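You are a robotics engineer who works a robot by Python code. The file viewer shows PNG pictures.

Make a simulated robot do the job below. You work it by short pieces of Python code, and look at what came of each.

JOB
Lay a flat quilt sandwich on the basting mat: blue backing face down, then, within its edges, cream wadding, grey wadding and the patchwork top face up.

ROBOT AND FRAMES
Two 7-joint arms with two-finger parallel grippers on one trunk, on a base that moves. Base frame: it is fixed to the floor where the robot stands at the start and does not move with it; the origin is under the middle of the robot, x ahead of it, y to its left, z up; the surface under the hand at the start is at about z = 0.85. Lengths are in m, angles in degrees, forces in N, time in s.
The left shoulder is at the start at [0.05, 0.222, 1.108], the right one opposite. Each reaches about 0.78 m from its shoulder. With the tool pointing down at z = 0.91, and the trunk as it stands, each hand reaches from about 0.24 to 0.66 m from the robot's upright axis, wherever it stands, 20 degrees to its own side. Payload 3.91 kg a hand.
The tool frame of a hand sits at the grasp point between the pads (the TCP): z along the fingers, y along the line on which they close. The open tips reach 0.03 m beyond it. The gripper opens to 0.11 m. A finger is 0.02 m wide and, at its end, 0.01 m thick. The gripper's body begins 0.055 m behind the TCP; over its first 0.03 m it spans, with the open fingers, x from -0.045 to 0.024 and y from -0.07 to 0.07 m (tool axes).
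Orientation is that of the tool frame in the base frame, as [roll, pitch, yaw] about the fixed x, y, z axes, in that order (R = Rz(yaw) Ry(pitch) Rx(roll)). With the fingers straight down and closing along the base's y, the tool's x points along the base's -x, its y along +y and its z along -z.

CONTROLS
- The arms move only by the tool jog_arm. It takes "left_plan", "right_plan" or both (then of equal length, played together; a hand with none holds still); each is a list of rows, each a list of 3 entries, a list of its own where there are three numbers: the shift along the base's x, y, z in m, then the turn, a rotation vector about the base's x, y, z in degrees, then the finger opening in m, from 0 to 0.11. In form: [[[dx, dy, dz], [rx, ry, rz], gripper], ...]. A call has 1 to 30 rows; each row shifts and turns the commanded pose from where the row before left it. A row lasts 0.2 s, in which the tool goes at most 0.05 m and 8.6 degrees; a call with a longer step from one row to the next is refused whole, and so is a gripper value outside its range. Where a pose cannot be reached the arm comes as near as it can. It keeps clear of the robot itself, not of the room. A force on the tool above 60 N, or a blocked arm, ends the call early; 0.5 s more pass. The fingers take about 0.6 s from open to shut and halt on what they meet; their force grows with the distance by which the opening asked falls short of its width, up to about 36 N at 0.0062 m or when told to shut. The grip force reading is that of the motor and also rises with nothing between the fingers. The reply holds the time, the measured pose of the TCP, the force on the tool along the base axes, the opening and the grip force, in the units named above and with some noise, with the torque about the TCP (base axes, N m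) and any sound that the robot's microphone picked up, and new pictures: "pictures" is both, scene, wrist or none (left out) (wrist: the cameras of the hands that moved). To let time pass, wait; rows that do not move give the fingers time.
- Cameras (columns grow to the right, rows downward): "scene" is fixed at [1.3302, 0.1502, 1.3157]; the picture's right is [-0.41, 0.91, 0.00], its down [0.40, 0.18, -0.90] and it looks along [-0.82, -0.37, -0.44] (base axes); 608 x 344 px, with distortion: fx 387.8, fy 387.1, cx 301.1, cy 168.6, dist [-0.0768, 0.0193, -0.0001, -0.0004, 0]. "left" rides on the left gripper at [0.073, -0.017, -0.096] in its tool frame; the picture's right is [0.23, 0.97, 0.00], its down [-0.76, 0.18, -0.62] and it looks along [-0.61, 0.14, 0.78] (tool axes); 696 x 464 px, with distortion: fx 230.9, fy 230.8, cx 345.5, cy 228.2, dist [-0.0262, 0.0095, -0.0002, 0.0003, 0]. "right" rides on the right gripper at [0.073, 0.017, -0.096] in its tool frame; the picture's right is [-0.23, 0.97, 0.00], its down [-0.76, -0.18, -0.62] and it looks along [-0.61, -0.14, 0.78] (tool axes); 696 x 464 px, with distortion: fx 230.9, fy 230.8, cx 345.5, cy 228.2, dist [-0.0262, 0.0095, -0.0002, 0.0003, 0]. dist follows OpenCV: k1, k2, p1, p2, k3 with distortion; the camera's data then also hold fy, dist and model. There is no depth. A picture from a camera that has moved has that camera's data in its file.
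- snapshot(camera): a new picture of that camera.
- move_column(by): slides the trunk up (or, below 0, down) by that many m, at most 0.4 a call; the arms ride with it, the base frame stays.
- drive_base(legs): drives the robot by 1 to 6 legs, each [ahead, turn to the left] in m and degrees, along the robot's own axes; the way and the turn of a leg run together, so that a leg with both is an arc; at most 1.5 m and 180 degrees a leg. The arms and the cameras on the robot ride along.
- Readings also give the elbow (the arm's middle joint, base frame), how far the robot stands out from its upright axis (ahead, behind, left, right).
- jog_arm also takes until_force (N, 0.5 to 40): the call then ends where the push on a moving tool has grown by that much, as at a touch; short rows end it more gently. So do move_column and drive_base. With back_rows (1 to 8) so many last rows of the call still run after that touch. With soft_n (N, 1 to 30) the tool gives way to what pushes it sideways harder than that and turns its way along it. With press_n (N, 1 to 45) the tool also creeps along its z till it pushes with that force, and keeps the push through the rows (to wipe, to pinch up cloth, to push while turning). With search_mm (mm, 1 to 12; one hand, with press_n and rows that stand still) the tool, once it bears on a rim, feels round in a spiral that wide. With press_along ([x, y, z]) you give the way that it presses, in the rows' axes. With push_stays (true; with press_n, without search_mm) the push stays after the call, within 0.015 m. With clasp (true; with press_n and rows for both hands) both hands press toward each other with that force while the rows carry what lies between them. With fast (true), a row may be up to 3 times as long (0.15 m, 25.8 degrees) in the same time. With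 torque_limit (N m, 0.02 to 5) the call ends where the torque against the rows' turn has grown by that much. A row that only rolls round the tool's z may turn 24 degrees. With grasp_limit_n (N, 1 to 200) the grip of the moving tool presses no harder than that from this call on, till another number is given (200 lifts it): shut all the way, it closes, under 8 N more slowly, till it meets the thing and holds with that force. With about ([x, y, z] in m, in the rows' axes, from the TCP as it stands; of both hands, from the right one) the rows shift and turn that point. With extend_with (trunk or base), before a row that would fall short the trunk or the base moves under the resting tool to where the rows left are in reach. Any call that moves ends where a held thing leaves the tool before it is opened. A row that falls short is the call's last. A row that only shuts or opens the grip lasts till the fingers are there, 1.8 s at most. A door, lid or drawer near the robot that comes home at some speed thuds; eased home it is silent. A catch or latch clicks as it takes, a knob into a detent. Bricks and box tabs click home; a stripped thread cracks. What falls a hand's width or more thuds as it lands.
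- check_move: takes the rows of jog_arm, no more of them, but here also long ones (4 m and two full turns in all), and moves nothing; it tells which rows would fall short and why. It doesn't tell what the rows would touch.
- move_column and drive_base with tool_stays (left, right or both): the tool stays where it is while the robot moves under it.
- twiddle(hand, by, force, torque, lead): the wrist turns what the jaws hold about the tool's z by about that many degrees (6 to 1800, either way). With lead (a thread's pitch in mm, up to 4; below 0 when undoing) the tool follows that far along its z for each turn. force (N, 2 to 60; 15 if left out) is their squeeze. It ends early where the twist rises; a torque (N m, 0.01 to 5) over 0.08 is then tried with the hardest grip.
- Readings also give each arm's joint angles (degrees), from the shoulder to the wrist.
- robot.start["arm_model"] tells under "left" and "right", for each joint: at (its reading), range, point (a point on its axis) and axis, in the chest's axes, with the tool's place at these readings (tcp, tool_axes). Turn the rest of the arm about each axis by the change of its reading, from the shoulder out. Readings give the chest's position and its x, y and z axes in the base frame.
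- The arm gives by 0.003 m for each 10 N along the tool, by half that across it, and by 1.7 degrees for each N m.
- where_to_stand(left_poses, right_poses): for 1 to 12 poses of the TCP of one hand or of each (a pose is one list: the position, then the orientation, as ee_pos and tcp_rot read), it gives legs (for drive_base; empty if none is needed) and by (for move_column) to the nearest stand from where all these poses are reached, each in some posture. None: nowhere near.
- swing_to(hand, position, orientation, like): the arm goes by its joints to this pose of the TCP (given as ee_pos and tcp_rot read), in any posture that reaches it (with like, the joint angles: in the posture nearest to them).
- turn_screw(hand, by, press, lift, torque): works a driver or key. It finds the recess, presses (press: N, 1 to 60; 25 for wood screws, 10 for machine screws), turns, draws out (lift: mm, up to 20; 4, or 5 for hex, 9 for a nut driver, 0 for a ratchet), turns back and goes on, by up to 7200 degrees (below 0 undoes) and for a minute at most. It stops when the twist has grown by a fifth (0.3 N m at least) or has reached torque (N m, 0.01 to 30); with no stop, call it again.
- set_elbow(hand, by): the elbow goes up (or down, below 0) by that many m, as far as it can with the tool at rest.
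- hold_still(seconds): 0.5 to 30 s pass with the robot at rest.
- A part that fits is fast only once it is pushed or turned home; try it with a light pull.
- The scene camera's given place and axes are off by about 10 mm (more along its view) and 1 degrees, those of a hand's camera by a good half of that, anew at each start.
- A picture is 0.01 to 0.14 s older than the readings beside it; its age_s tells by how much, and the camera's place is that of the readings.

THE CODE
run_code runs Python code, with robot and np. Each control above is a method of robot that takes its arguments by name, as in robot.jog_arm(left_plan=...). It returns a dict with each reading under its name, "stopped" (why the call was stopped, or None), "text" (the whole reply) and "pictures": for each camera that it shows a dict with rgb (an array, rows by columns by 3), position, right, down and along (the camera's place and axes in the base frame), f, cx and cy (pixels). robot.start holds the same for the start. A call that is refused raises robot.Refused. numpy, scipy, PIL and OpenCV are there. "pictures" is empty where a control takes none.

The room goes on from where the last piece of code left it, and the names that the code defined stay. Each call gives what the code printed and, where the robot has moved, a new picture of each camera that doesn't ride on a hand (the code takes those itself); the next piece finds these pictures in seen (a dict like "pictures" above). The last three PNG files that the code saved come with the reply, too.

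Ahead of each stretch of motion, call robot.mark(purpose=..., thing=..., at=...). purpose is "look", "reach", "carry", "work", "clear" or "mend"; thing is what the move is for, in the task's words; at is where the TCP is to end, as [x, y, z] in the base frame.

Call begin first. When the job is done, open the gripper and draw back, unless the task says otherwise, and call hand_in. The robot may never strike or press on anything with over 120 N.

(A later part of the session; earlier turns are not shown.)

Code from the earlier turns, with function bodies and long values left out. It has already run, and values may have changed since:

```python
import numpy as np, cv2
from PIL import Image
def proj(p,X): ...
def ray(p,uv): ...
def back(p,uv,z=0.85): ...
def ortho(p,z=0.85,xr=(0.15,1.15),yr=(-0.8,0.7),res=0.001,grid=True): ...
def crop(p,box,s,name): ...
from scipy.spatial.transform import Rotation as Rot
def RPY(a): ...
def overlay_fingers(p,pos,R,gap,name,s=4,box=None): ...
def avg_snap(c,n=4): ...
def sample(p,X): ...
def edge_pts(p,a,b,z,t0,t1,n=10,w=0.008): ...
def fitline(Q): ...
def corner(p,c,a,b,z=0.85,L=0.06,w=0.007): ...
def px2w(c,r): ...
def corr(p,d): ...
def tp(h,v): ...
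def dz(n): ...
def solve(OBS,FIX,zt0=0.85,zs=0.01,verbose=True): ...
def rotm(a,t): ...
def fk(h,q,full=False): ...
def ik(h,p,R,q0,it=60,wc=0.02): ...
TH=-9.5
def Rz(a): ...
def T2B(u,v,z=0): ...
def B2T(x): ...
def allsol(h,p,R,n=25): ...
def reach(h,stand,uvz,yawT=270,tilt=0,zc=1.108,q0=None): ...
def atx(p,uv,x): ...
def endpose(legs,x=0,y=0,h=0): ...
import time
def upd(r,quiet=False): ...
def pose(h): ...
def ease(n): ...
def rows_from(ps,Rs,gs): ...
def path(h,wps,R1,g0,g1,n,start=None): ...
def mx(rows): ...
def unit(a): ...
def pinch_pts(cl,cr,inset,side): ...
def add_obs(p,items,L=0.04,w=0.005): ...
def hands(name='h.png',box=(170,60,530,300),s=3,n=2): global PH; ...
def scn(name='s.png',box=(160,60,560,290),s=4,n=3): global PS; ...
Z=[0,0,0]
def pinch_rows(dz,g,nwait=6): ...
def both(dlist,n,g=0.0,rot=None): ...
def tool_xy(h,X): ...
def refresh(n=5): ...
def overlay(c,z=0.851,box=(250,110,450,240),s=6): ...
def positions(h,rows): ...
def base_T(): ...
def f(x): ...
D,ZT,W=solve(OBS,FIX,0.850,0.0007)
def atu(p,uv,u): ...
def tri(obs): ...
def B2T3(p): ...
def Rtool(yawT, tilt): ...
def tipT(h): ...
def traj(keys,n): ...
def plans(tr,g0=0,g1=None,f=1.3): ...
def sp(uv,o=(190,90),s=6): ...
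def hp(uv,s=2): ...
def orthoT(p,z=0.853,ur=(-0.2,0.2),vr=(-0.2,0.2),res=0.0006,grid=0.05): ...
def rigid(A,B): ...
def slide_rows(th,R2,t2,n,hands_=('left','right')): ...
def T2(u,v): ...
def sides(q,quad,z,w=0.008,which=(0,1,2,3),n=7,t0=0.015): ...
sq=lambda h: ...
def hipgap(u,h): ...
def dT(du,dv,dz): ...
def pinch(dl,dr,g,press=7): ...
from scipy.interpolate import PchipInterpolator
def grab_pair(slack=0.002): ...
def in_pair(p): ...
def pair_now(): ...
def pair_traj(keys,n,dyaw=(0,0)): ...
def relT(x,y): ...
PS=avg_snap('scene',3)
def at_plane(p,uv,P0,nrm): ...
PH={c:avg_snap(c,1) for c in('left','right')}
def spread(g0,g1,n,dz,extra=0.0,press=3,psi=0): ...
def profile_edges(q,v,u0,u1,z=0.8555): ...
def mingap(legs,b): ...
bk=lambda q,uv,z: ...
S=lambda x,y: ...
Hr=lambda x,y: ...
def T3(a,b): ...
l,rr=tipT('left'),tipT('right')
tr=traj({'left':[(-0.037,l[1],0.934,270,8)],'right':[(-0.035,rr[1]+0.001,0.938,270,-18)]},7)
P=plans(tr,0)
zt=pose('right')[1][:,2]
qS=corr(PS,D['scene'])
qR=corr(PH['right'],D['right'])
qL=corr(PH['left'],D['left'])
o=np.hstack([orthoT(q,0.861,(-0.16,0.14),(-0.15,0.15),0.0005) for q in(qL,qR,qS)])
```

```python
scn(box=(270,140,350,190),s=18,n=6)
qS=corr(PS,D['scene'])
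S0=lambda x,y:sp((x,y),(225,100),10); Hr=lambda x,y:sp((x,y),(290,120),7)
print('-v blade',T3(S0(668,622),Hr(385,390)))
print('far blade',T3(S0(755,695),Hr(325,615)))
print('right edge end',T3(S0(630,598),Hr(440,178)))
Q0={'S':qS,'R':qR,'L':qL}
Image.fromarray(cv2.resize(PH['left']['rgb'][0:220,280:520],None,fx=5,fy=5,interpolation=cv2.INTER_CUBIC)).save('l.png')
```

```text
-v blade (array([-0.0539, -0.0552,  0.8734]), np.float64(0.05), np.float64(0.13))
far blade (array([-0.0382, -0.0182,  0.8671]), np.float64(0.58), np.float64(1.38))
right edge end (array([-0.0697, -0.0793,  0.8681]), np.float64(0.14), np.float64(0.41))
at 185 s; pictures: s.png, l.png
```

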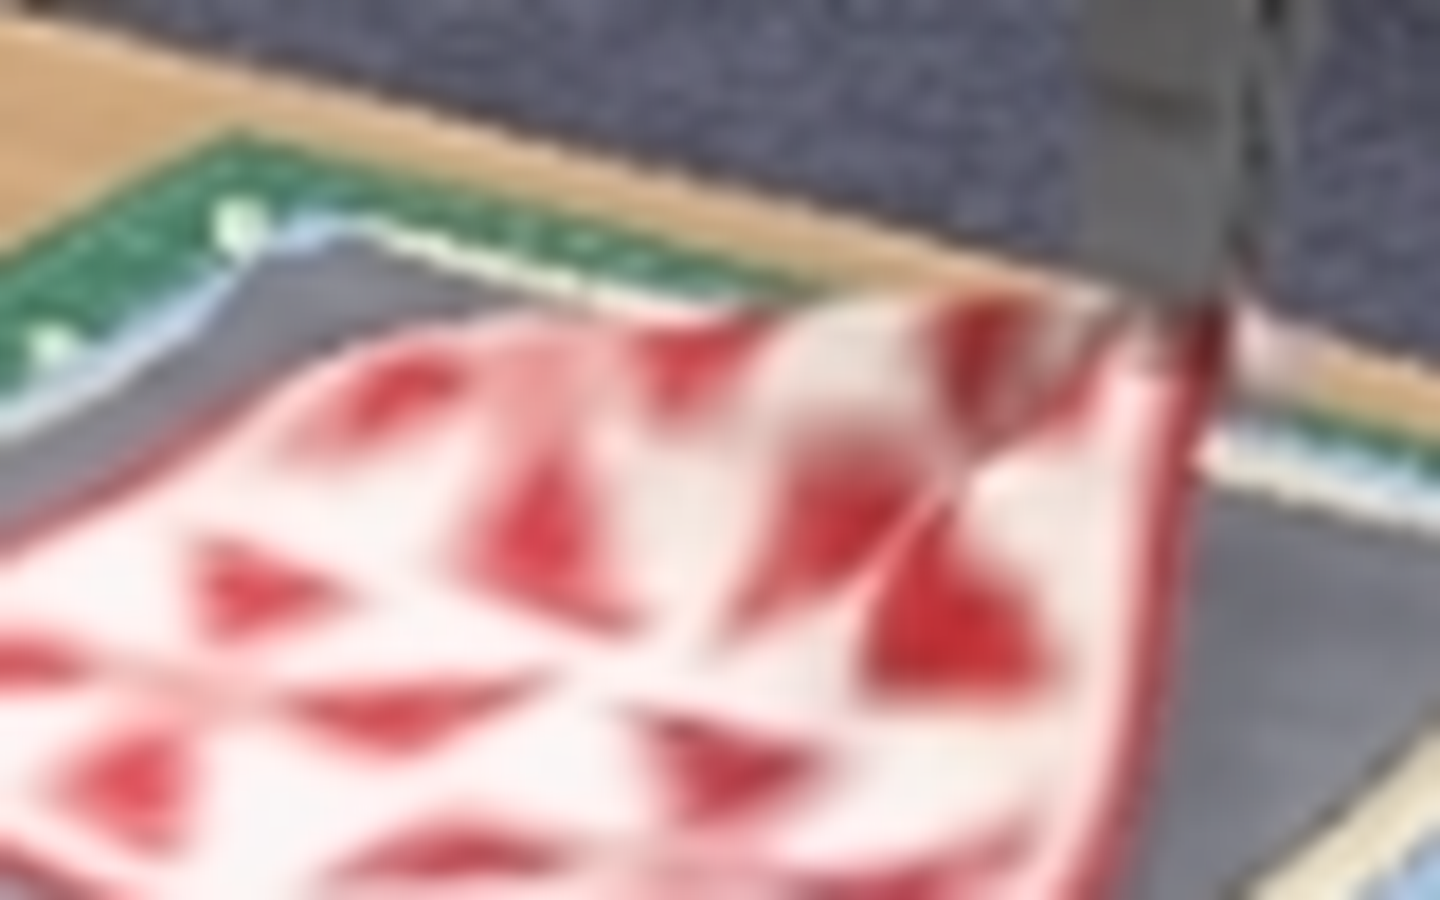

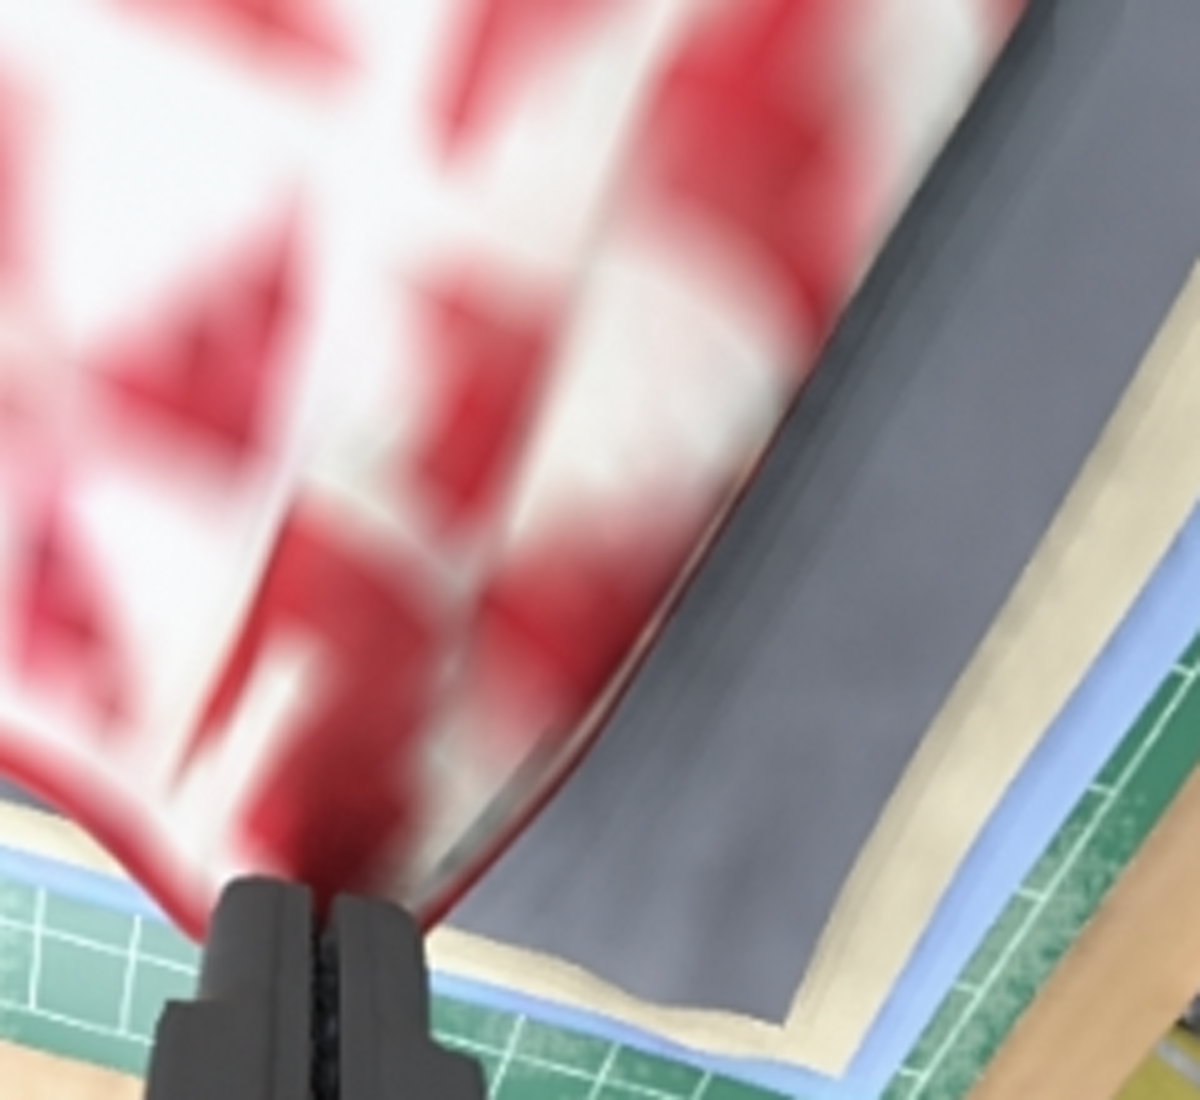

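```python
def on_u(q,uv,u):
    d=ray(q,np.array([uv],float))[0];o=q['position'];dt=Rz(-TH)@d;ot=B2T3(o);t=(u-ot[0])/dt[0];return (ot+t*dt).round(4)
S1=lambda x,y:sp((x,y),(270,140),18)
for xy,u in(((400,325),-0.072),((550,308),-0.072),((700,316),-0.066),((800,305),-0.06),((950,290),-0.05)):
    print(xy,on_u(qS,S1(*xy),u),on_u(qS,S1(*xy),u-0.008))
for z in(0.870,0.880):
    print([bk(qR,Hr(*xy),z).round(4).tolist() for xy in((440,178),(520,280),(590,365),(635,480),(640,590))])
Ll=lambda x,y:sp((x,y),(280,0),5)
for z in(0.880,0.895):
    print([bk(qL,Ll(*xy),z).round(4).tolist() for xy in((1025,0),(900,210),(790,410),(640,660))])
```

```text
(400, 325) [-0.072  -0.0662  0.8761] [-0.08   -0.0718  0.8716]
(550, 308) [-0.072  -0.0388  0.8858] [-0.08   -0.0441  0.8814]
(700, 316) [-0.066  -0.0085  0.8943] [-0.074  -0.0135  0.89  ]
(800, 305) [-0.06    0.0122  0.9035] [-0.068   0.0074  0.8992]
(950, 290) [-0.05    0.0428  0.9172] [-0.058   0.0382  0.913 ]
[[-0.0689, -0.0802, 0.87], [-0.0774, -0.0626, 0.87], [-0.0857, -0.0461, 0.87], [-0.09, -0.0245, 0.87], [-0.0881, -0.0042, 0.87]]
[[-0.066, -0.0839, 0.88], [-0.0741, -0.067, 0.88], [-0.082, -0.0514, 0.88], [-0.0862, -0.0308, 0.88], [-0.0843, -0.0114, 0.88]]
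[[-0.0818, -0.0164, 0.88], [-0.0781, 0.0017, 0.88], [-0.075, 0.0223, 0.88], [-0.0684, 0.0547, 0.88]]
[[-0.078, -0.0136, 0.895], [-0.0747, 0.003, 0.895], [-0.0718, 0.0218, 0.895], [-0.0658, 0.0514, 0.895]]
at 185 s; pictures: none, as the robot has not moved
```

```python
import scipy.sparse as sps
class Cl:
    def __init__(s,N=21,L=0.196,c=0.014,mu=0.7,ks=2.5e6,sh=0.15,drag=1.5):
        s.N=N;s.h=h=L/(N-1);s.mu=mu;s.drag=drag
        I=np.arange(N*N).reshape(N,N);s.I=I   # i: from far edge to near edge, j: from right edge to left edge
        E=[];K=[]
        for a,b,k in((I[:-1],I[1:],ks),(I[:,:-1],I[:,1:],ks),(I[:-1,:-1],I[1:,1:],ks*sh),(I[1:,:-1],I[:-1,1:],ks*sh)):
            E.append(np.stack([a.ravel(),b.ravel()],1));K.append(np.full(a.size,k))
        E=np.vstack(E);s.K=np.concatenate(K);n=len(E)
        s.Dm=sps.csr_matrix((np.r_[np.ones(n),-np.ones(n)],(np.r_[np.arange(n),np.arange(n)],np.r_[E[:,1],E[:,0]])),shape=(n,N*N));s.Dt=s.Dm.T.tocsr()
        ii,jj=np.meshgrid(np.arange(N),np.arange(N),indexing='ij')
        s.x=np.stack([-ii*h,jj*h-L/2,0*ii],-1).reshape(-1,3).astype(float);s.v=0*s.x
        s.l0=np.linalg.norm(s.Dm@s.x,axis=1)
        d2=sps.diags([1,-2,1],[0,1,2],shape=(N-2,N));d1=sps.diags([-1,1],[0,1],shape=(N-1,N));e=sps.eye(N)
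        A,B,C=sps.kron(d2,e),sps.kron(e,d2),sps.kron(d1,d1)
        s.Q=((A.T@A+B.T@B+2*C.T@C)*(9.81*c**3/h**4)).tocsr();s.pins={}
    def run(s,T,paths={},dt=0.0004):
        n=int(T/dt);x,v=s.x,s.v
        for k in range(n):
            if k%10==0:
                tg={}
                for h,(idx,loc,P) in s.pins.items():
                    if h in paths: P[:]=paths[h](min(1,(k+10)/n))
                    tg[h]=(P[:3]+loc@Rp(*P[3:]).T-x[idx])/(10*dt)
            d=s.Dm@x;l=np.sqrt((d*d).sum(1));dn=d/l[:,None]
            f=s.K*((l-s.l0)+1.0e-4*((s.Dm@v)*dn).sum(1))
            a=-(s.Dt@(dn*f[:,None]))-s.Q@(x+0.002*v)-s.drag*v;a[:,2]-=9.81
            v+=dt*a
            pen=np.maximum(0,-(x[:,2]/dt+v[:,2]));v[:,2]+=pen
            vt=np.sqrt(v[:,0]**2+v[:,1]**2)+1e-12;v[:,:2]*=np.maximum(0,1-s.mu*pen/vt)[:,None]
            for h,(idx,loc,P) in s.pins.items(): v[idx]=tg[h]
            x+=dt*v
    def grab(s,h,idx,P,loc=None):
        P=np.array(P,float);idx=np.array(idx).ravel()
        s.pins[h]=[idx,(s.x[idx]-P[:3])@Rp(*P[3:]) if loc is None else loc,P]
    def move(s,T,**keys):
        pa={}
        for h,k in keys.items():
            Kk=np.array([s.pins[h][2].copy()]+[list(q) for q in k],float);f=PchipInterpolator(np.linspace(0,1,len(Kk)),Kk);pa[h]=(lambda f:lambda t:f(t))(f)
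        s.run(T,pa)
    def copy(s):
        import copy;return copy.deepcopy(s)
    def corners(s): return s.x[[s.I[0,0],s.I[0,-1],s.I[-1,0],s.I[-1,-1]]].round(3).tolist()
def Rp(tilt,side,psi=0): return Rz(psi)@rotm([1,0,0],np.radians(side))@rotm([0,1,0],np.radians(-tilt))
def draw(cs,name='m.png',sc=1500):
    rows=[]
    for view in range(3):
        row=[]
        for c in cs:
            im=np.full((400 if view==0 else 330,450,3),255,np.uint8);X=c.x
            if view==0: p=np.stack([225-X[:,1]*sc,190-X[:,0]*sc],1);dep=X[:,2]
            elif view==1: p=np.stack([225-X[:,1]*sc,320-X[:,2]*sc],1);dep=-X[:,0]
            else: p=np.stack([225+X[:,0]*sc,320-X[:,2]*sc],1);dep=-X[:,1]
            if view==0: cv2.rectangle(im,(int(225-.113*sc),int(190-.098*sc)),(int(225+.111*sc),int(190+.122*sc)),(150,150,150),1)
            q=np.stack([c.I[:-1,:-1],c.I[1:,:-1],c.I[1:,1:],c.I[:-1,1:]],-1).reshape(-1,4)
            nr=-np.cross(X[q[:,2]]-X[q[:,0]],X[q[:,3]]-X[q[:,1]]);nr/=np.linalg.norm(nr,axis=1)[:,None]+1e-12
            fc=nr@np.array([[0,0,1],[-1,0,0],[0,-1,0]][view])
            for k in np.argsort(dep[q].mean(1)):
                b=0.55+0.45*abs(fc[k]);col=np.array((255,150,150) if fc[k]>0 else (140,170,255))*b
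                pp=p[q[k]].round().astype(np.int32);cv2.fillConvexPoly(im,pp,col.tolist());cv2.polylines(im,[pp],True,(60,60,60),1)
            cv2.circle(im,tuple(int(t) for t in p[c.I[-1,0]]),4,(0,160,0),-1)
            for h,(idx,loc,P) in c.pins.items(): cv2.circle(im,tuple(int(t) for t in p[idx].mean(0)),5,(0,0,0),-1)
            row.append(im)
        rows.append(np.hstack(row))
    Image.fromarray(np.vstack(rows)).save(name)
def foldloc(c,js,v0):
    h=c.h;return np.array([[du,j*h-0.098-v0,dz] for du,dz in((0.001,0),(0,h),(-0.001,0)) for j in js])
def start(**kw):
    c=Cl(**kw);X=c.x.reshape(21,21,3);a=-X[...,0].copy()
    # hanging start with a fold at row 17
    X[...,0]=0.088-np.clip(a-0.1666,0,1)*0.4;X[...,2]=0.195-np.abs(a-0.1666)*np.where(a>0.1666,0.9,1)
    c.grab('l',c.I[16:19][:,[18,19]],(0.088,0.083,0.185,0,0),foldloc(c,[18,19],0.083))
    c.grab('r',c.I[16:19][:,[3]],(0.088,-0.069,0.185,0,0),foldloc(c,[3],-0.069))
    c.run(0.6)
    ks=[(0.087,0.160,15),(0.052,0.143,17),(0.002,0.116,18),(-0.034,0.074,8)]
    c.move(2.0,l=[(u,0.083,z,t,0) for u,z,t in ks],r=[(u,-0.069,z,t,0) for u,z,t in ks]);c.run(0.3)
    return c
t=time.time();c0=start();c1=c0.copy();del c1.pins['r'];c1.run(0.8);print(time.time()-t,c0.corners(),c1.corners())
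draw([c0,c1])
```

```text
2.468590259552002 [[0.079, -0.096, 0.0], [0.076, 0.099, 0.0], [-0.038, -0.097, 0.053], [-0.037, 0.098, 0.054]] [[0.068, -0.092, 0.0], [0.084, 0.103, 0.0], [-0.07, -0.067, 0.0], [-0.028, 0.098, 0.055]]
at 185 s; pictures: m.png
```

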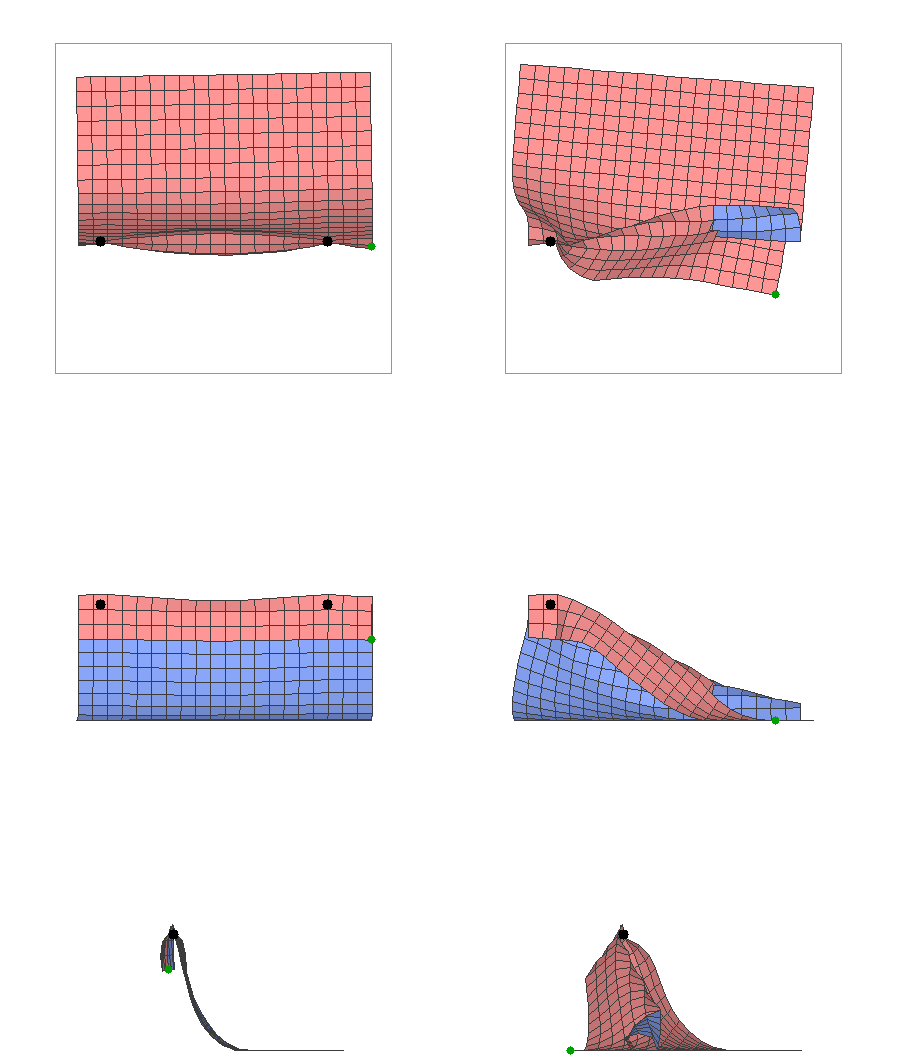

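```python
def tucked(**kw):
    c=start(**kw)
    c.move(0.8,r=[(-0.052,-0.066,0.045,20,0),(-0.072,-0.058,0.018,50,0),(-0.076,-0.055,0.010,80,0)])
    del c.pins['r'];c.run(0.6);return c
c1=tucked();print(c1.corners())
a=c1.copy();a.move(0.8,l=[(-0.02,0.083,0.10,8,0)]);a.run(0.3);print(a.corners())
b=a.copy();b.move(0.8,l=[(0.0,0.083,0.13,8,0)]);b.run(0.3);print(b.corners())
d=b.copy();d.move(1.2,l=[(0.02,0.06,0.22,8,0)]);d.run(0.6);print(d.corners())
draw([c1,a,b,d])
```

```text
[[0.06, -0.093, 0.0], [0.09, 0.101, 0.0], [-0.074, -0.064, 0.0], [-0.038, 0.098, 0.054]]
[[0.06, -0.093, 0.0], [0.09, 0.101, 0.0], [-0.064, -0.045, 0.0], [-0.022, 0.098, 0.08]]
[[0.049, -0.079, 0.0], [0.085, 0.114, 0.002], [-0.041, -0.002, 0.0], [0.002, 0.098, 0.111]]
[[0.002, 0.005, 0.0], [0.008, 0.08, 0.065], [0.032, 0.062, 0.056], [0.029, 0.074, 0.202]]
at 185 s; pictures: m.png
```

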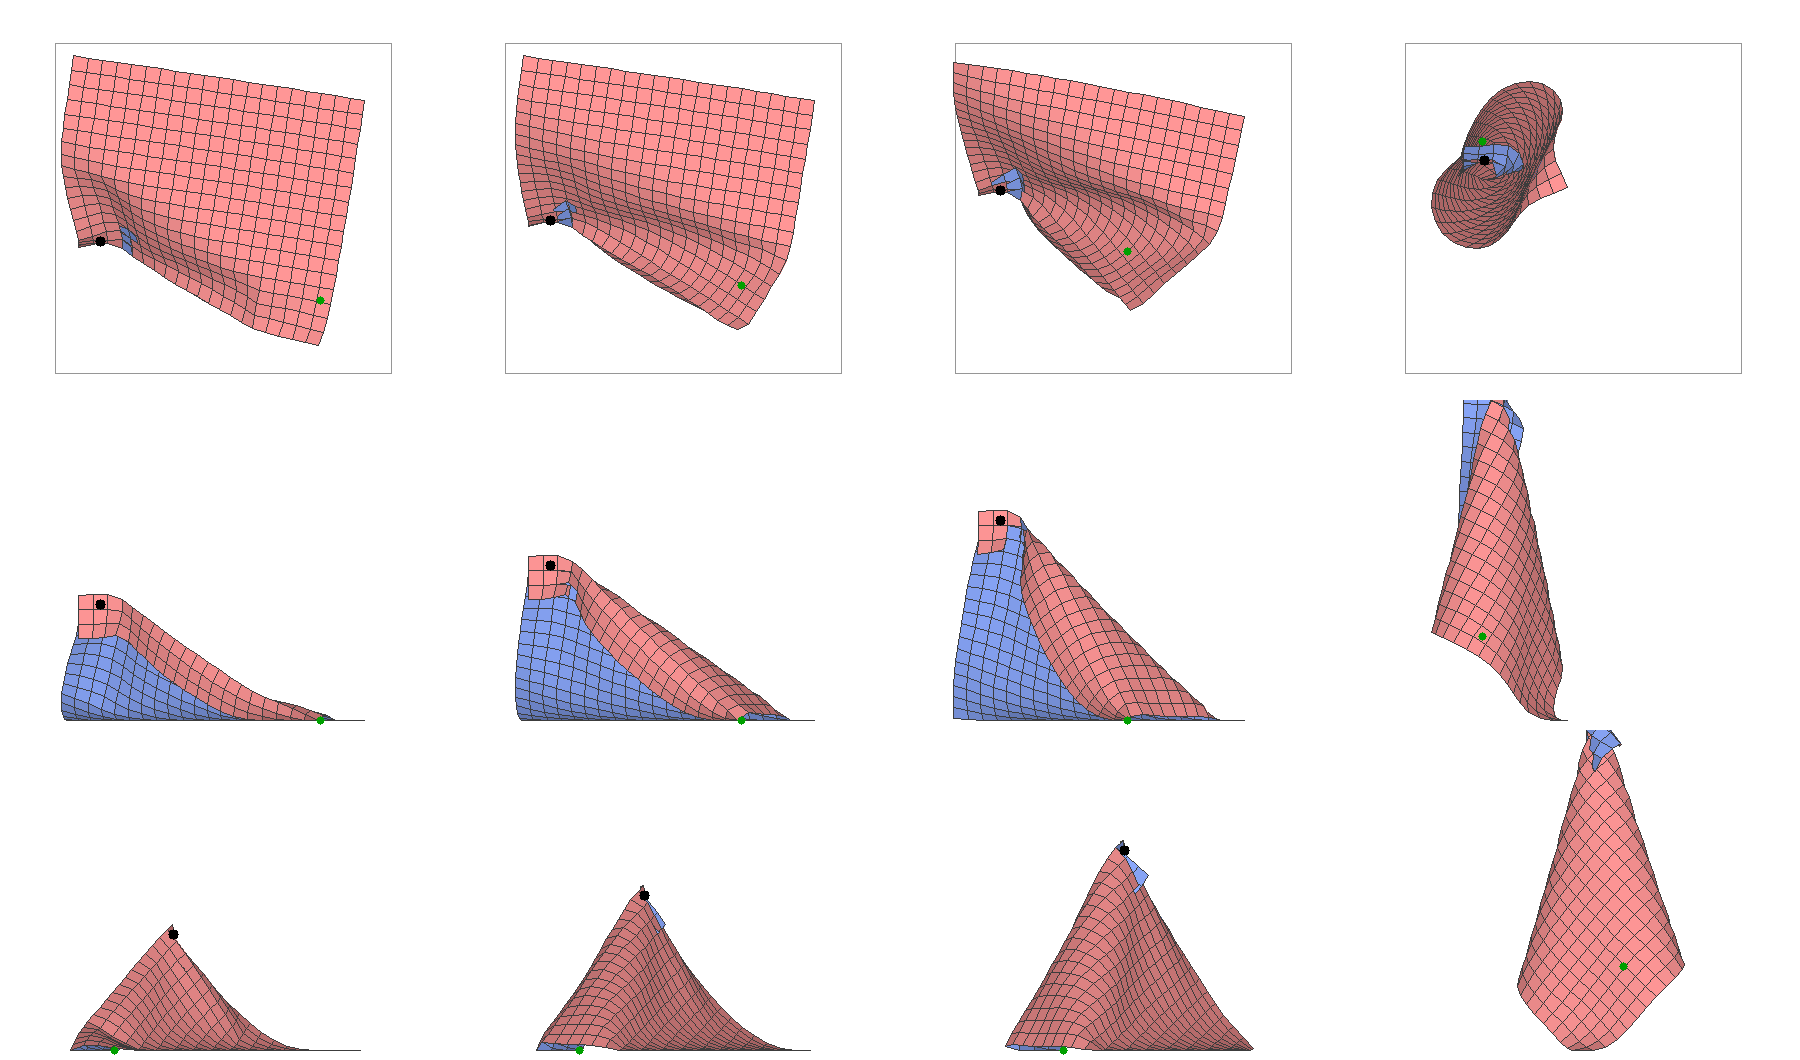

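```python
def hang2(row=16,js=(5,6),tilt=0,**kw):
    c=Cl(**kw);X=c.x.reshape(21,21,3);a=-X[...,0].copy();b=X[...,1]
    vr=np.mean(js)*c.h-0.098;a0=np.interp(b,[vr,0.083],[row*c.h,17*c.h])
    X[...,0]=0.088-np.clip(a-a0,0,1)*0.4;X[...,2]=0.195-np.abs(a-a0)*np.where(a>a0,0.9,1)-(17*c.h-a0)
    zr=0.185-(17-row)*c.h
    c.grab('l',c.I[16:19][:,[18,19]],(0.088,0.083,0.185,0,0),foldloc(c,[18,19],0.083))
    c.grab('r',c.I[row-1:row+2][:,list(js)],(0.088,vr,zr,0,0),foldloc(c,list(js),vr))
    c.run(0.6);c.vr=vr;c.off=(17-row)*c.h;return c
def lay(c,ks,T,dv=None):
    L=[];R=[]
    for i,(u,z,t,*e) in enumerate(ks):
        d=np.array([0.086-u,z]);d/=np.linalg.norm(d);e=e[0] if e else 0
        L.append((u,0.083+e,z,min(max(t,-10),20),0));R.append((u+c.off*d[0],c.vr+e,z-c.off*d[1],t,0))
    c.move(T,l=L,r=R);c.run(0.2)
cs=[]
c=hang2(c=0.018);lay(c,[(0.087,0.160,10),(0.052,0.143,10),(0.002,0.116,0),(-0.036,0.078,-15),(-0.058,0.045,-30)],2.0);cs.append(c.copy())
lay(c,[(-0.05,0.025,-35),(-0.04,0.008,-35)],0.8);cs.append(c.copy())
lay(c,[(-0.06,0.006,-25),(-0.073,0.005,-15)],0.8);cs.append(c.copy())
c.pins={};c.run(0.6);cs.append(c.copy())
for q in cs:print(q.corners())
draw(cs)
```

```text
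[[0.079, -0.099, 0.0], [0.08, 0.097, 0.0], [-0.074, -0.095, 0.019], [-0.061, 0.098, 0.026]]
[[0.079, -0.099, 0.0], [0.08, 0.097, 0.0], [-0.057, -0.098, 0.0], [-0.051, 0.098, 0.0]]
[[0.064, -0.107, 0.0], [0.082, 0.088, 0.0], [-0.093, -0.098, 0.0], [-0.072, 0.097, 0.0]]
[[0.064, -0.108, 0.0], [0.082, 0.088, 0.0], [-0.131, -0.09, 0.0], [-0.113, 0.105, 0.0]]
at 185 s; pictures: m.png
```

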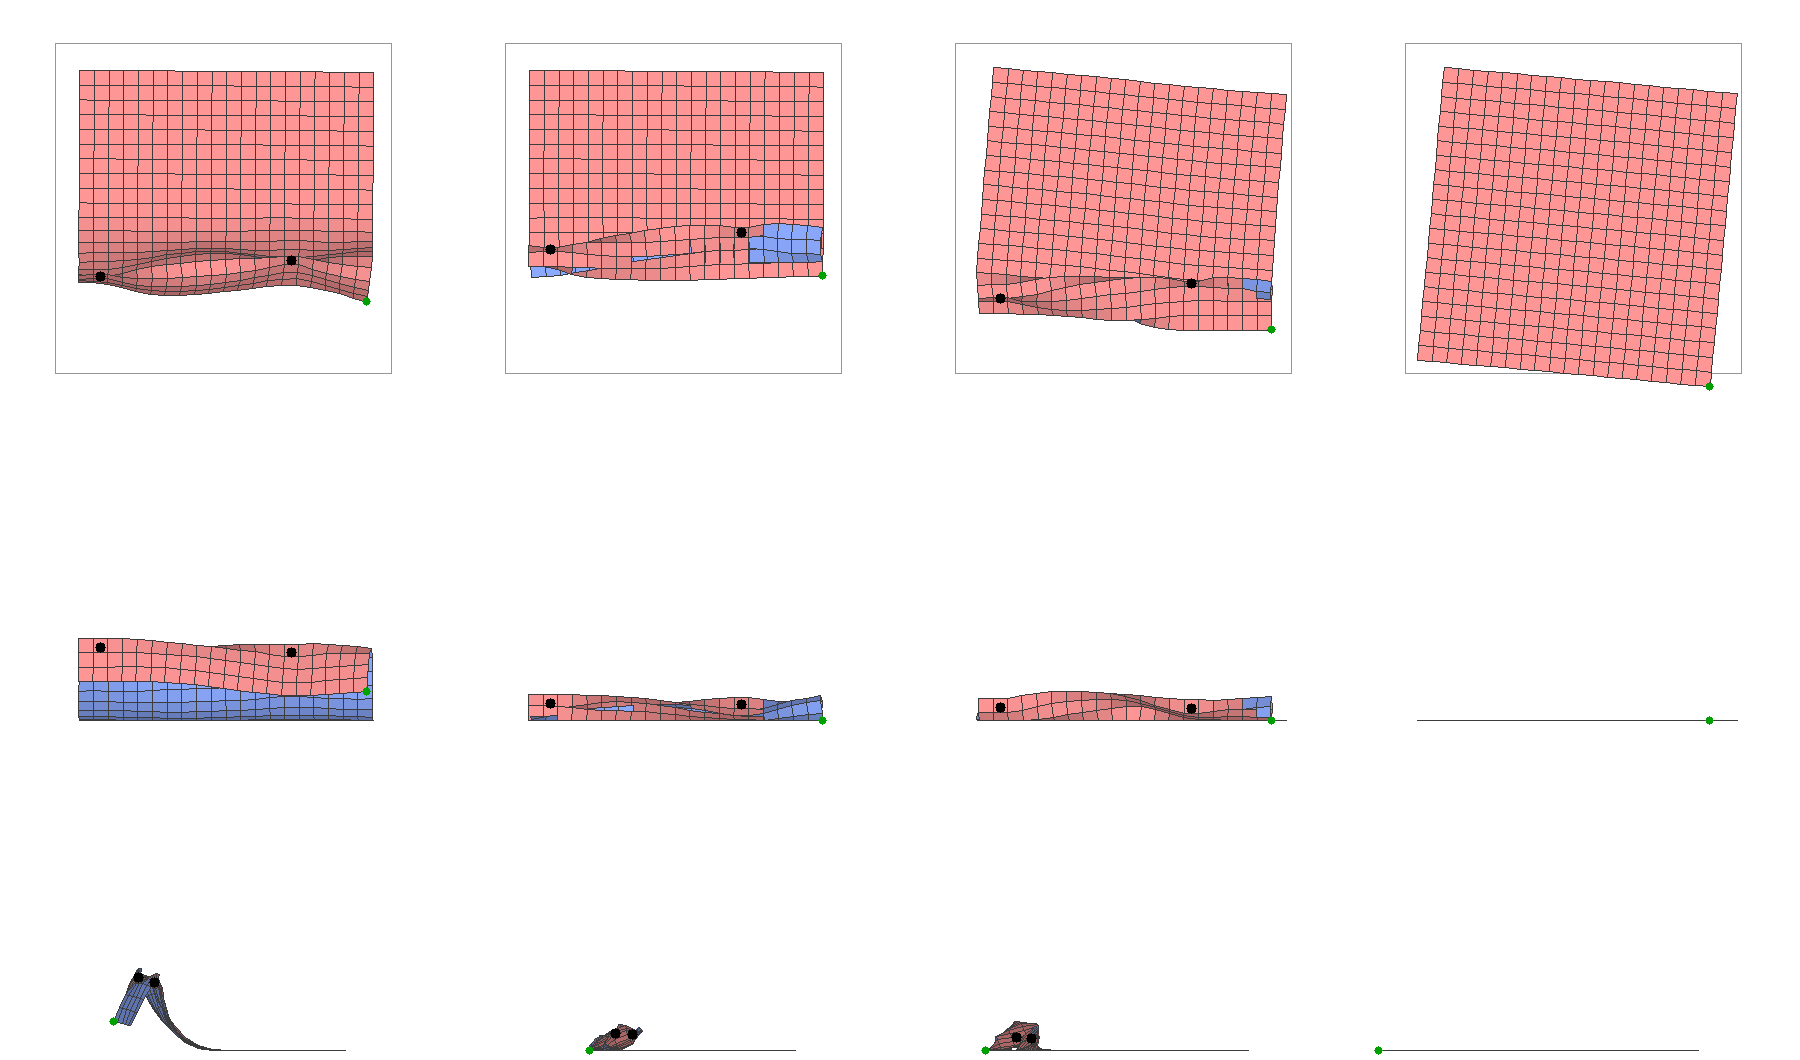

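```python
def R3(psi,tilt,side): return Rz(TH+psi)@rotm([1,0,0],np.radians(side))@rotm([0,1,0],np.radians(-tilt))@RPY([180,0,270])
def now6(h):
    R=Rz(-TH)@pose(h)[1]@RPY([180,0,270]).T
    a=Rot.from_matrix(R).as_euler('ZXY',degrees=True)
    return np.array([*tipT(h),a[0],-a[2],a[1]])
def traj2(keys,n):
    """keys: {hand:[(u,v,z,psi,tilt,side),..]}"""
    K={h:np.array([now6(h)]+[list(k) for k in keys[h]],float) for h in keys}
    seg=np.max([np.linalg.norm(np.diff(k[:,:3],axis=0),axis=1)+0.001*np.linalg.norm(np.diff(k[:,3:],axis=0),axis=1) for k in K.values()],0)+1e-5
    d=np.concatenate([[0],np.cumsum(seg)]);d/=d[-1];s=np.clip(ease(n),0,1);out={}
    for h,k in K.items():
        X=PchipInterpolator(d,k)(s);Rs=[R3(*x[3:]) for x in X];ps=[T2B(*x[:3])-0.03*R[:,2] for x,R in zip(X,Rs)]
        ps[0],Rs[0]=pose(h);out[h]=(ps,Rs)
    return out
np.set_printoptions(suppress=True,precision=4)
print(now6('left'),now6('right'))
tr=traj2({'right':[(-0.071,-0.053,0.900,-4,0,20)]},7)
P=plans(tr,0.02,0.042);c_=robot.check_move(**P)['text'];print(c_[:400],mx(P['right_plan']))
if c_.startswith('every'):
    robot.mark(purpose='mend',thing='patchwork top, ridge by the curled corner',at=T2B(-0.071,-0.053,0.900).round(3).tolist())
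    r=upd(robot.jog_arm(**P));print(now6('left'),now6('right'))
    hands(box=(200,60,500,300),s=3); scn(box=(250,120,370,200),s=12)
```

```text
[-0.0353  0.0836  0.9356  0.      7.9     0.1   ] [ -0.0294  -0.0808   0.9517  -0.1    -18.2      0.4   ]
every row is in reach (np.float64(0.0147), np.float64(5.32))
t 187.4 stopped: None
  left [0.5143, -0.1226, 0.9651] [-172.1, 0.1, -99.4] F [-0.3, -0.6, -0.4] gap 0.0013 35.9 q [103.9, 16.7, -96.9, 100.8, -85.3, 84.7, -1.8]
  right [0.4554, -0.2601, 0.9286] [-179.5, 19.7, -103.3] F [0.1, 0.8, -0.6] gap 0.0422 0.1 q [85.4, 53.5, -84.1, 116.1, 97.8, -75.7, -29.5]
  base [0.1066, -0.0249, -14.1] chest [0.1085, -0.028, 1.1068]
  >> right joints allow a turn about the tool's z of: [200.0, -140.0]
  >> stops so far: 1
[-0.0351  0.0837  0.9354  0.1     7.9     0.1   ] [-0.0737 -0.0516  0.9004 -3.8     0.5    19.7   ]
at 187 s; pictures: scene, h.png, s.png
```

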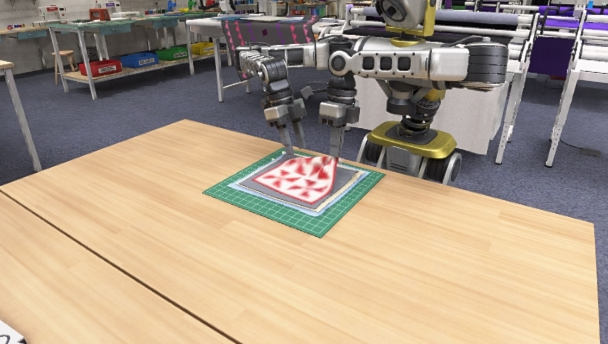

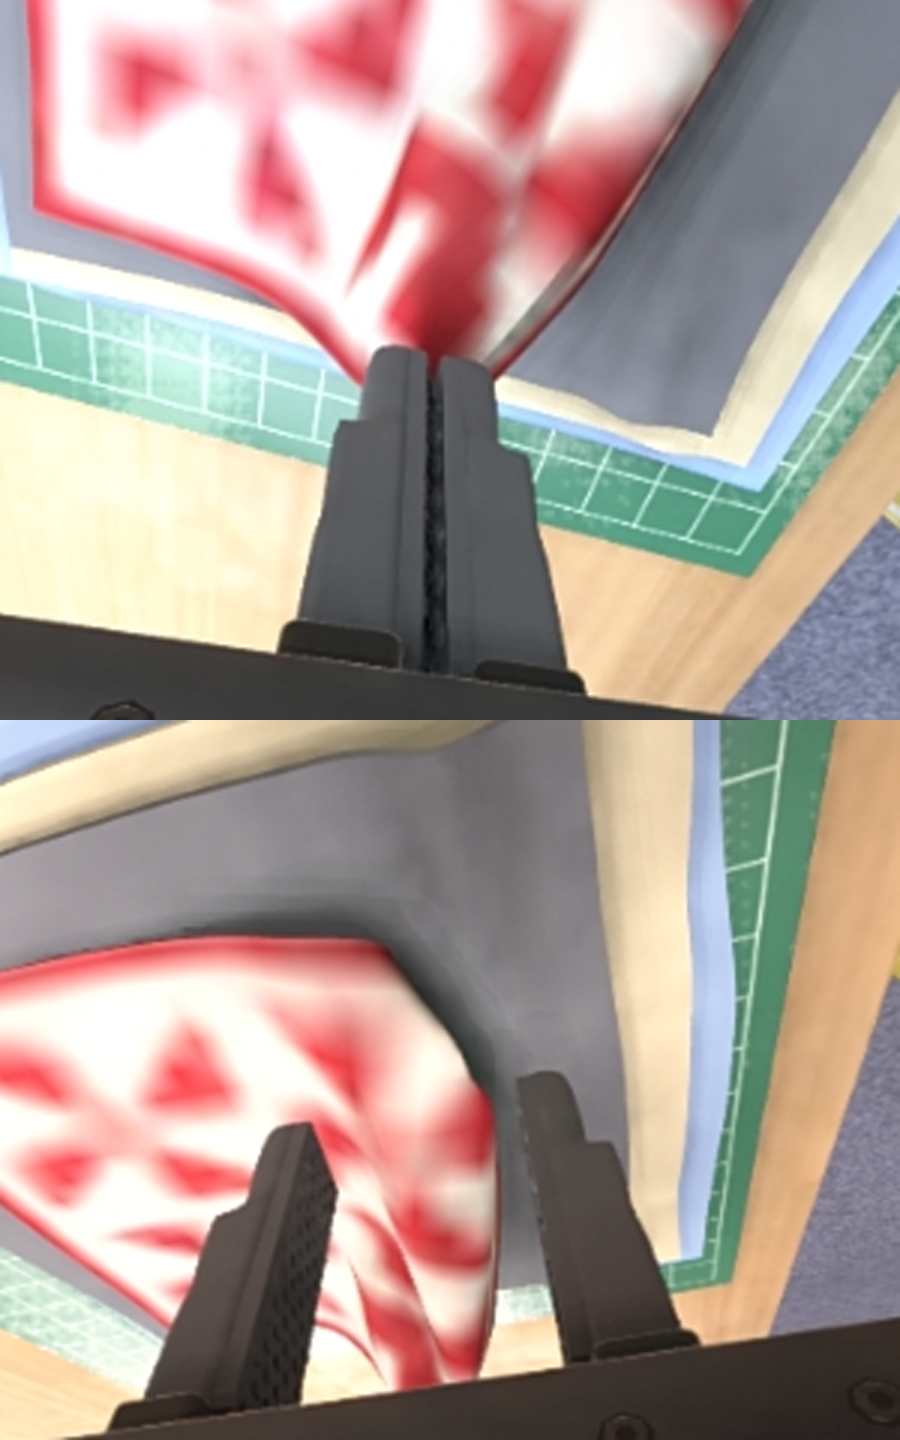

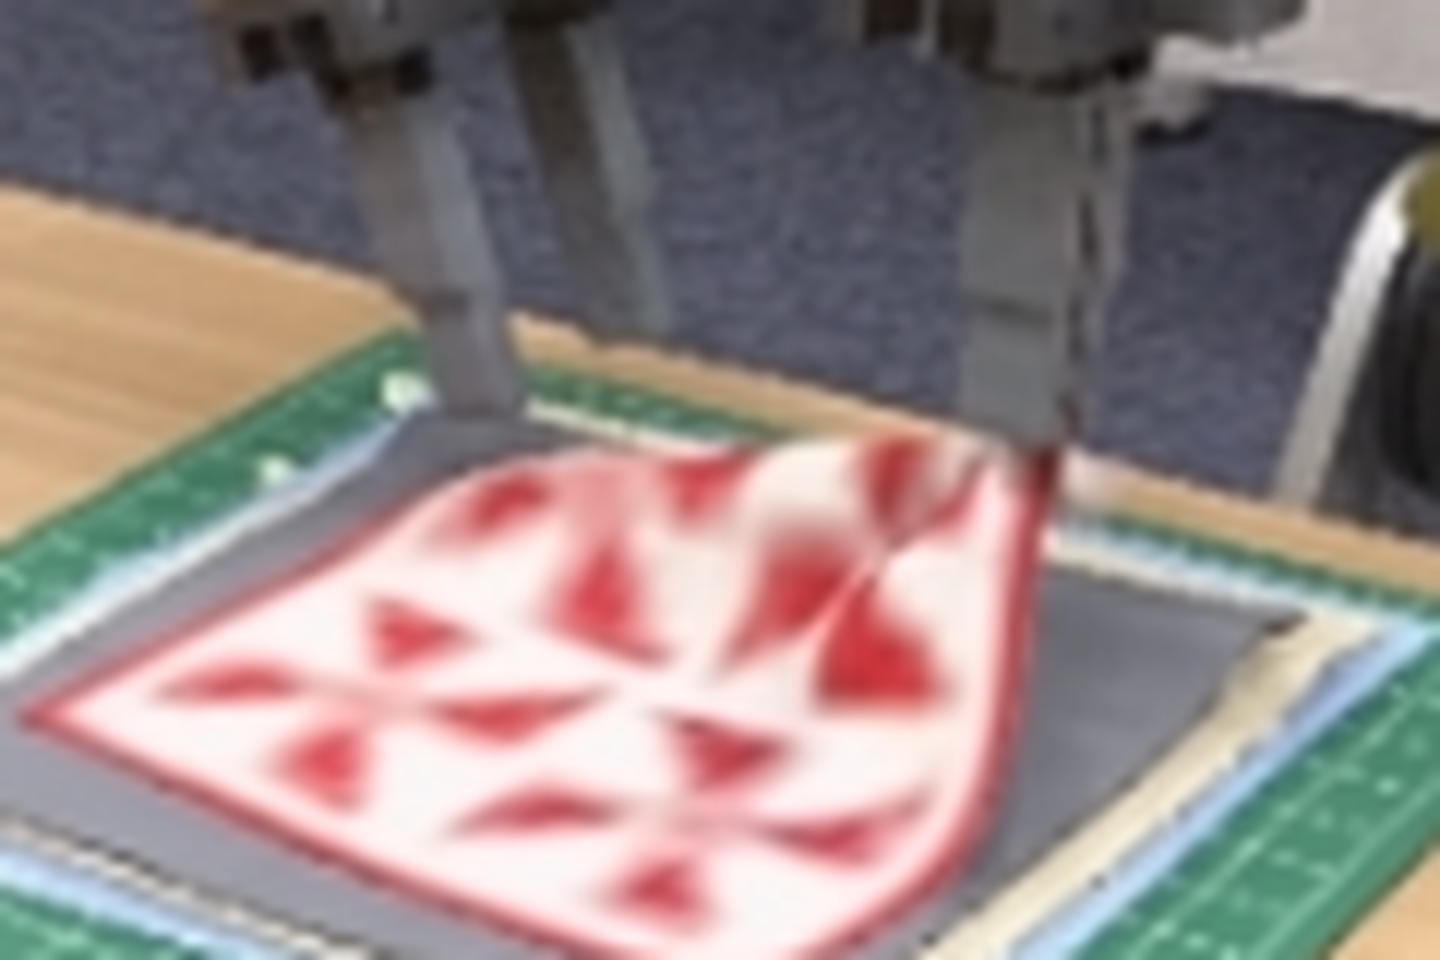

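```python
qR2=corr(PH['right'],D['right'])
H2=lambda x,y:sp((x,y-720),(200,60),3)
def T2(a,b):
    X=tri([(Q0['R'],a),(qR2,b)]); return B2T3(X).round(4), np.linalg.norm(proj(Q0['R'],X[None])[0]-a).round(2), np.linalg.norm(proj(qR2,X[None])[0]-b).round(2)
print('edge end',T2(Hr(440,178),H2(382,943)))
print('-v blade',T2(Hr(385,390),H2(325,1045)))
print('kink',T2(Hr(590,365),H2(465,1055)))
print('near blade',T2(Hr(615,500),H2(465,1130)))
def ov(q,tips,box,s):
    im=cv2.resize(q['rgb'][box[1]:box[3],box[0]:box[2]],None,fx=s,fy=s,interpolation=cv2.INTER_CUBIC)
    for (u,v,z,psi,t,sd,g),col in tips:
        R=R3(psi,t,sd);p=T2B(u,v,z)
        for sy in(-1,1):
            X=np.array([p+R@np.array([dx,sy*(g/2+dy),0]) for dx,dy in((-.01,0),(.01,0),(.01,.01),(-.01,.01))])
            cv2.polylines(im,[((proj(q,X)-box[:2]+.5)*s-.5).round().astype(np.int32)],True,col,1)
    return im
tp=[((-0.069,-0.043,0.871,-4,0,20,0.042),(0,0,255))]
Image.fromarray(np.hstack([ov(qR2,tp,(270,110,420,270),6),ov(Q0['R'],tp,(280,110,430,270),6)])).save('o.png')
```

```text
edge end (array([-0.0716, -0.0767,  0.8636]), np.float64(1.45), np.float64(2.26))
-v blade (array([-0.0528, -0.0569,  0.8721]), np.float64(2.31), np.float64(3.3))
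kink (array([-0.0832, -0.0498,  0.8769]), np.float64(0.02), np.float64(0.03))
near blade (array([-0.0791, -0.0343,  0.8871]), np.float64(1.03), np.float64(1.42))
at 187 s; pictures: o.png
```

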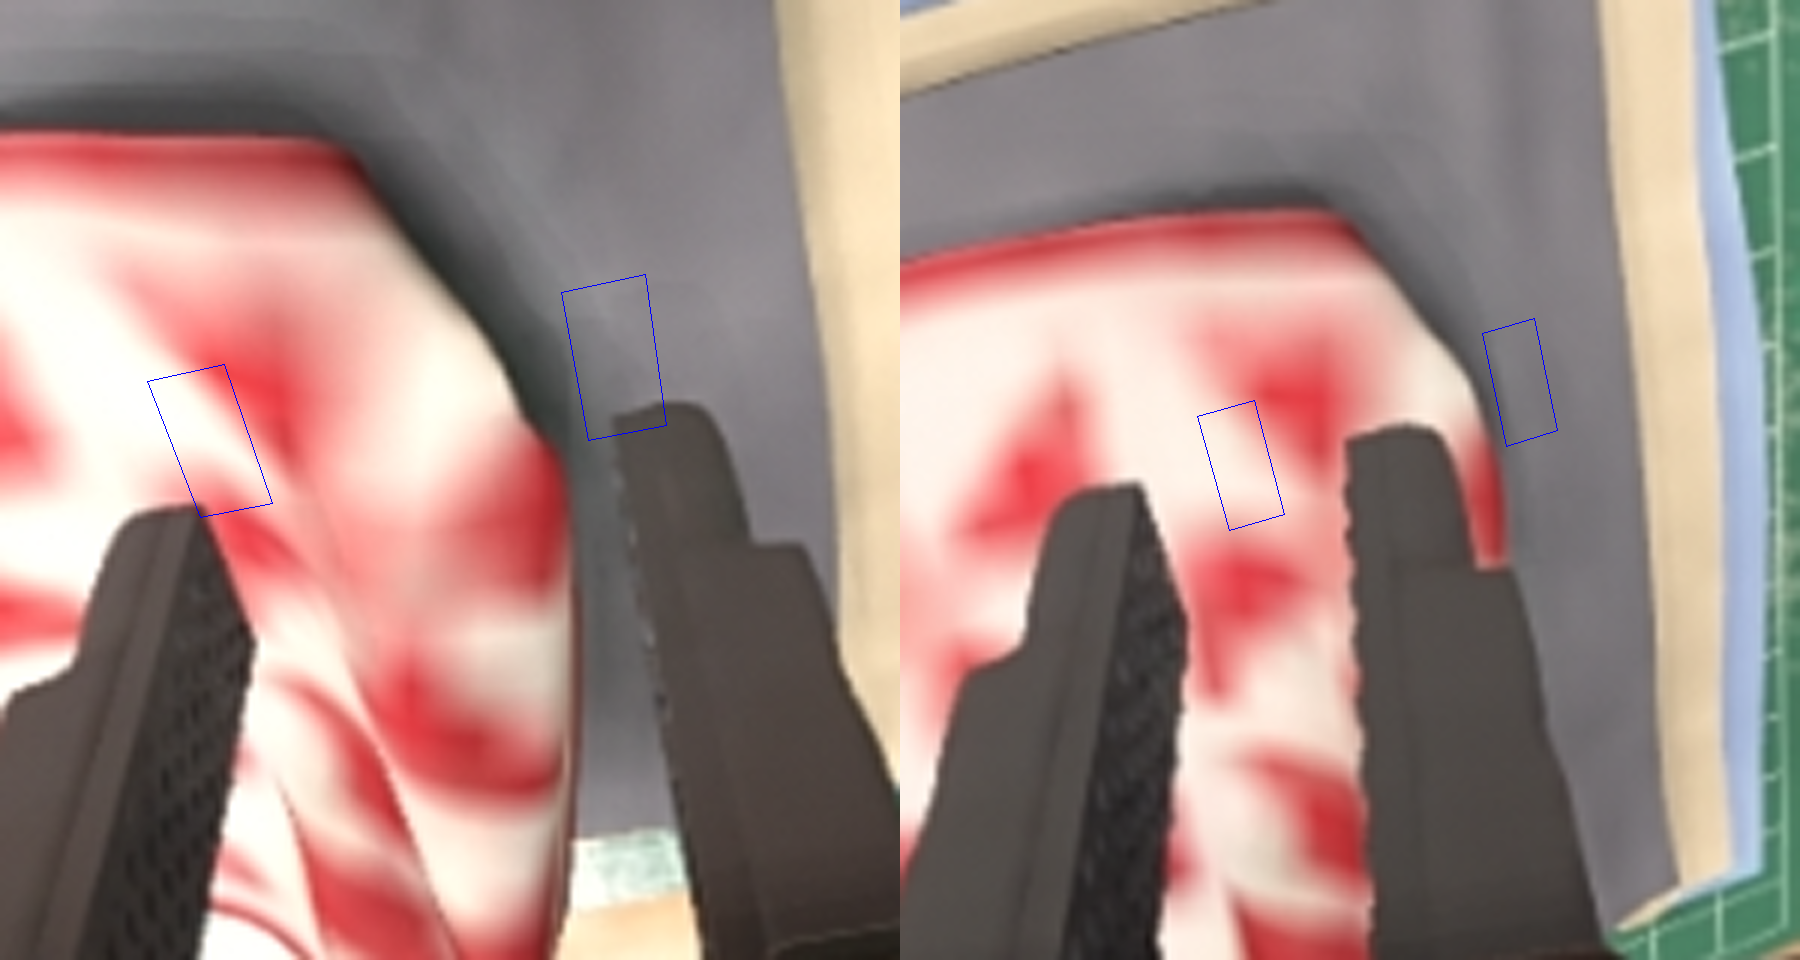

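```python
tr=traj2({'right':[(-0.0705,-0.042,0.8715,-4,0,20)]},4)
P=plans(tr,0.042);P['right_plan']+= [[Z,Z,g] for g in(0.042,0.03,0.018,0.008,0.0)]
print(robot.check_move(**P)['text'][:200])
robot.mark(purpose='mend',thing='patchwork top, ridge by the curled corner',at=T2B(-0.0705,-0.052,0.900).round(3).tolist())
r=upd(robot.jog_arm(**P));print(now6('left'),now6('right'))
hands(box=(200,60,500,300),s=3); scn(box=(250,120,370,200),s=12)
```

```text
every row is in reach
t 194.4 stopped: None
  left [0.5143, -0.1226, 0.9651] [-172.1, 0.1, -99.4] F [-0.7, -0.7, -0.9] gap 0.0013 35.8 q [103.9, 16.7, -96.9, 100.8, -85.3, 84.7, -1.8]
  right [0.4627, -0.2523, 0.8997] [179.5, 20.0, -103.5] F [0.3, -0.4, 0.8] gap 0.0087 4.6 q [81.9, 51.2, -85.8, 114.1, 94.6, -72.9, -29.6]
  base [0.1066, -0.0249, -14.1] chest [0.1085, -0.028, 1.1068]
  >> right joints allow a turn about the tool's z of: [200.0, -140.0]
  >> stops so far: 1
[-0.0351  0.0837  0.9354  0.1     7.9     0.1   ] [-0.0683 -0.0425  0.8715 -4.     -0.5    20.    ]
at 194 s; pictures: scene, h.png, s.png
```

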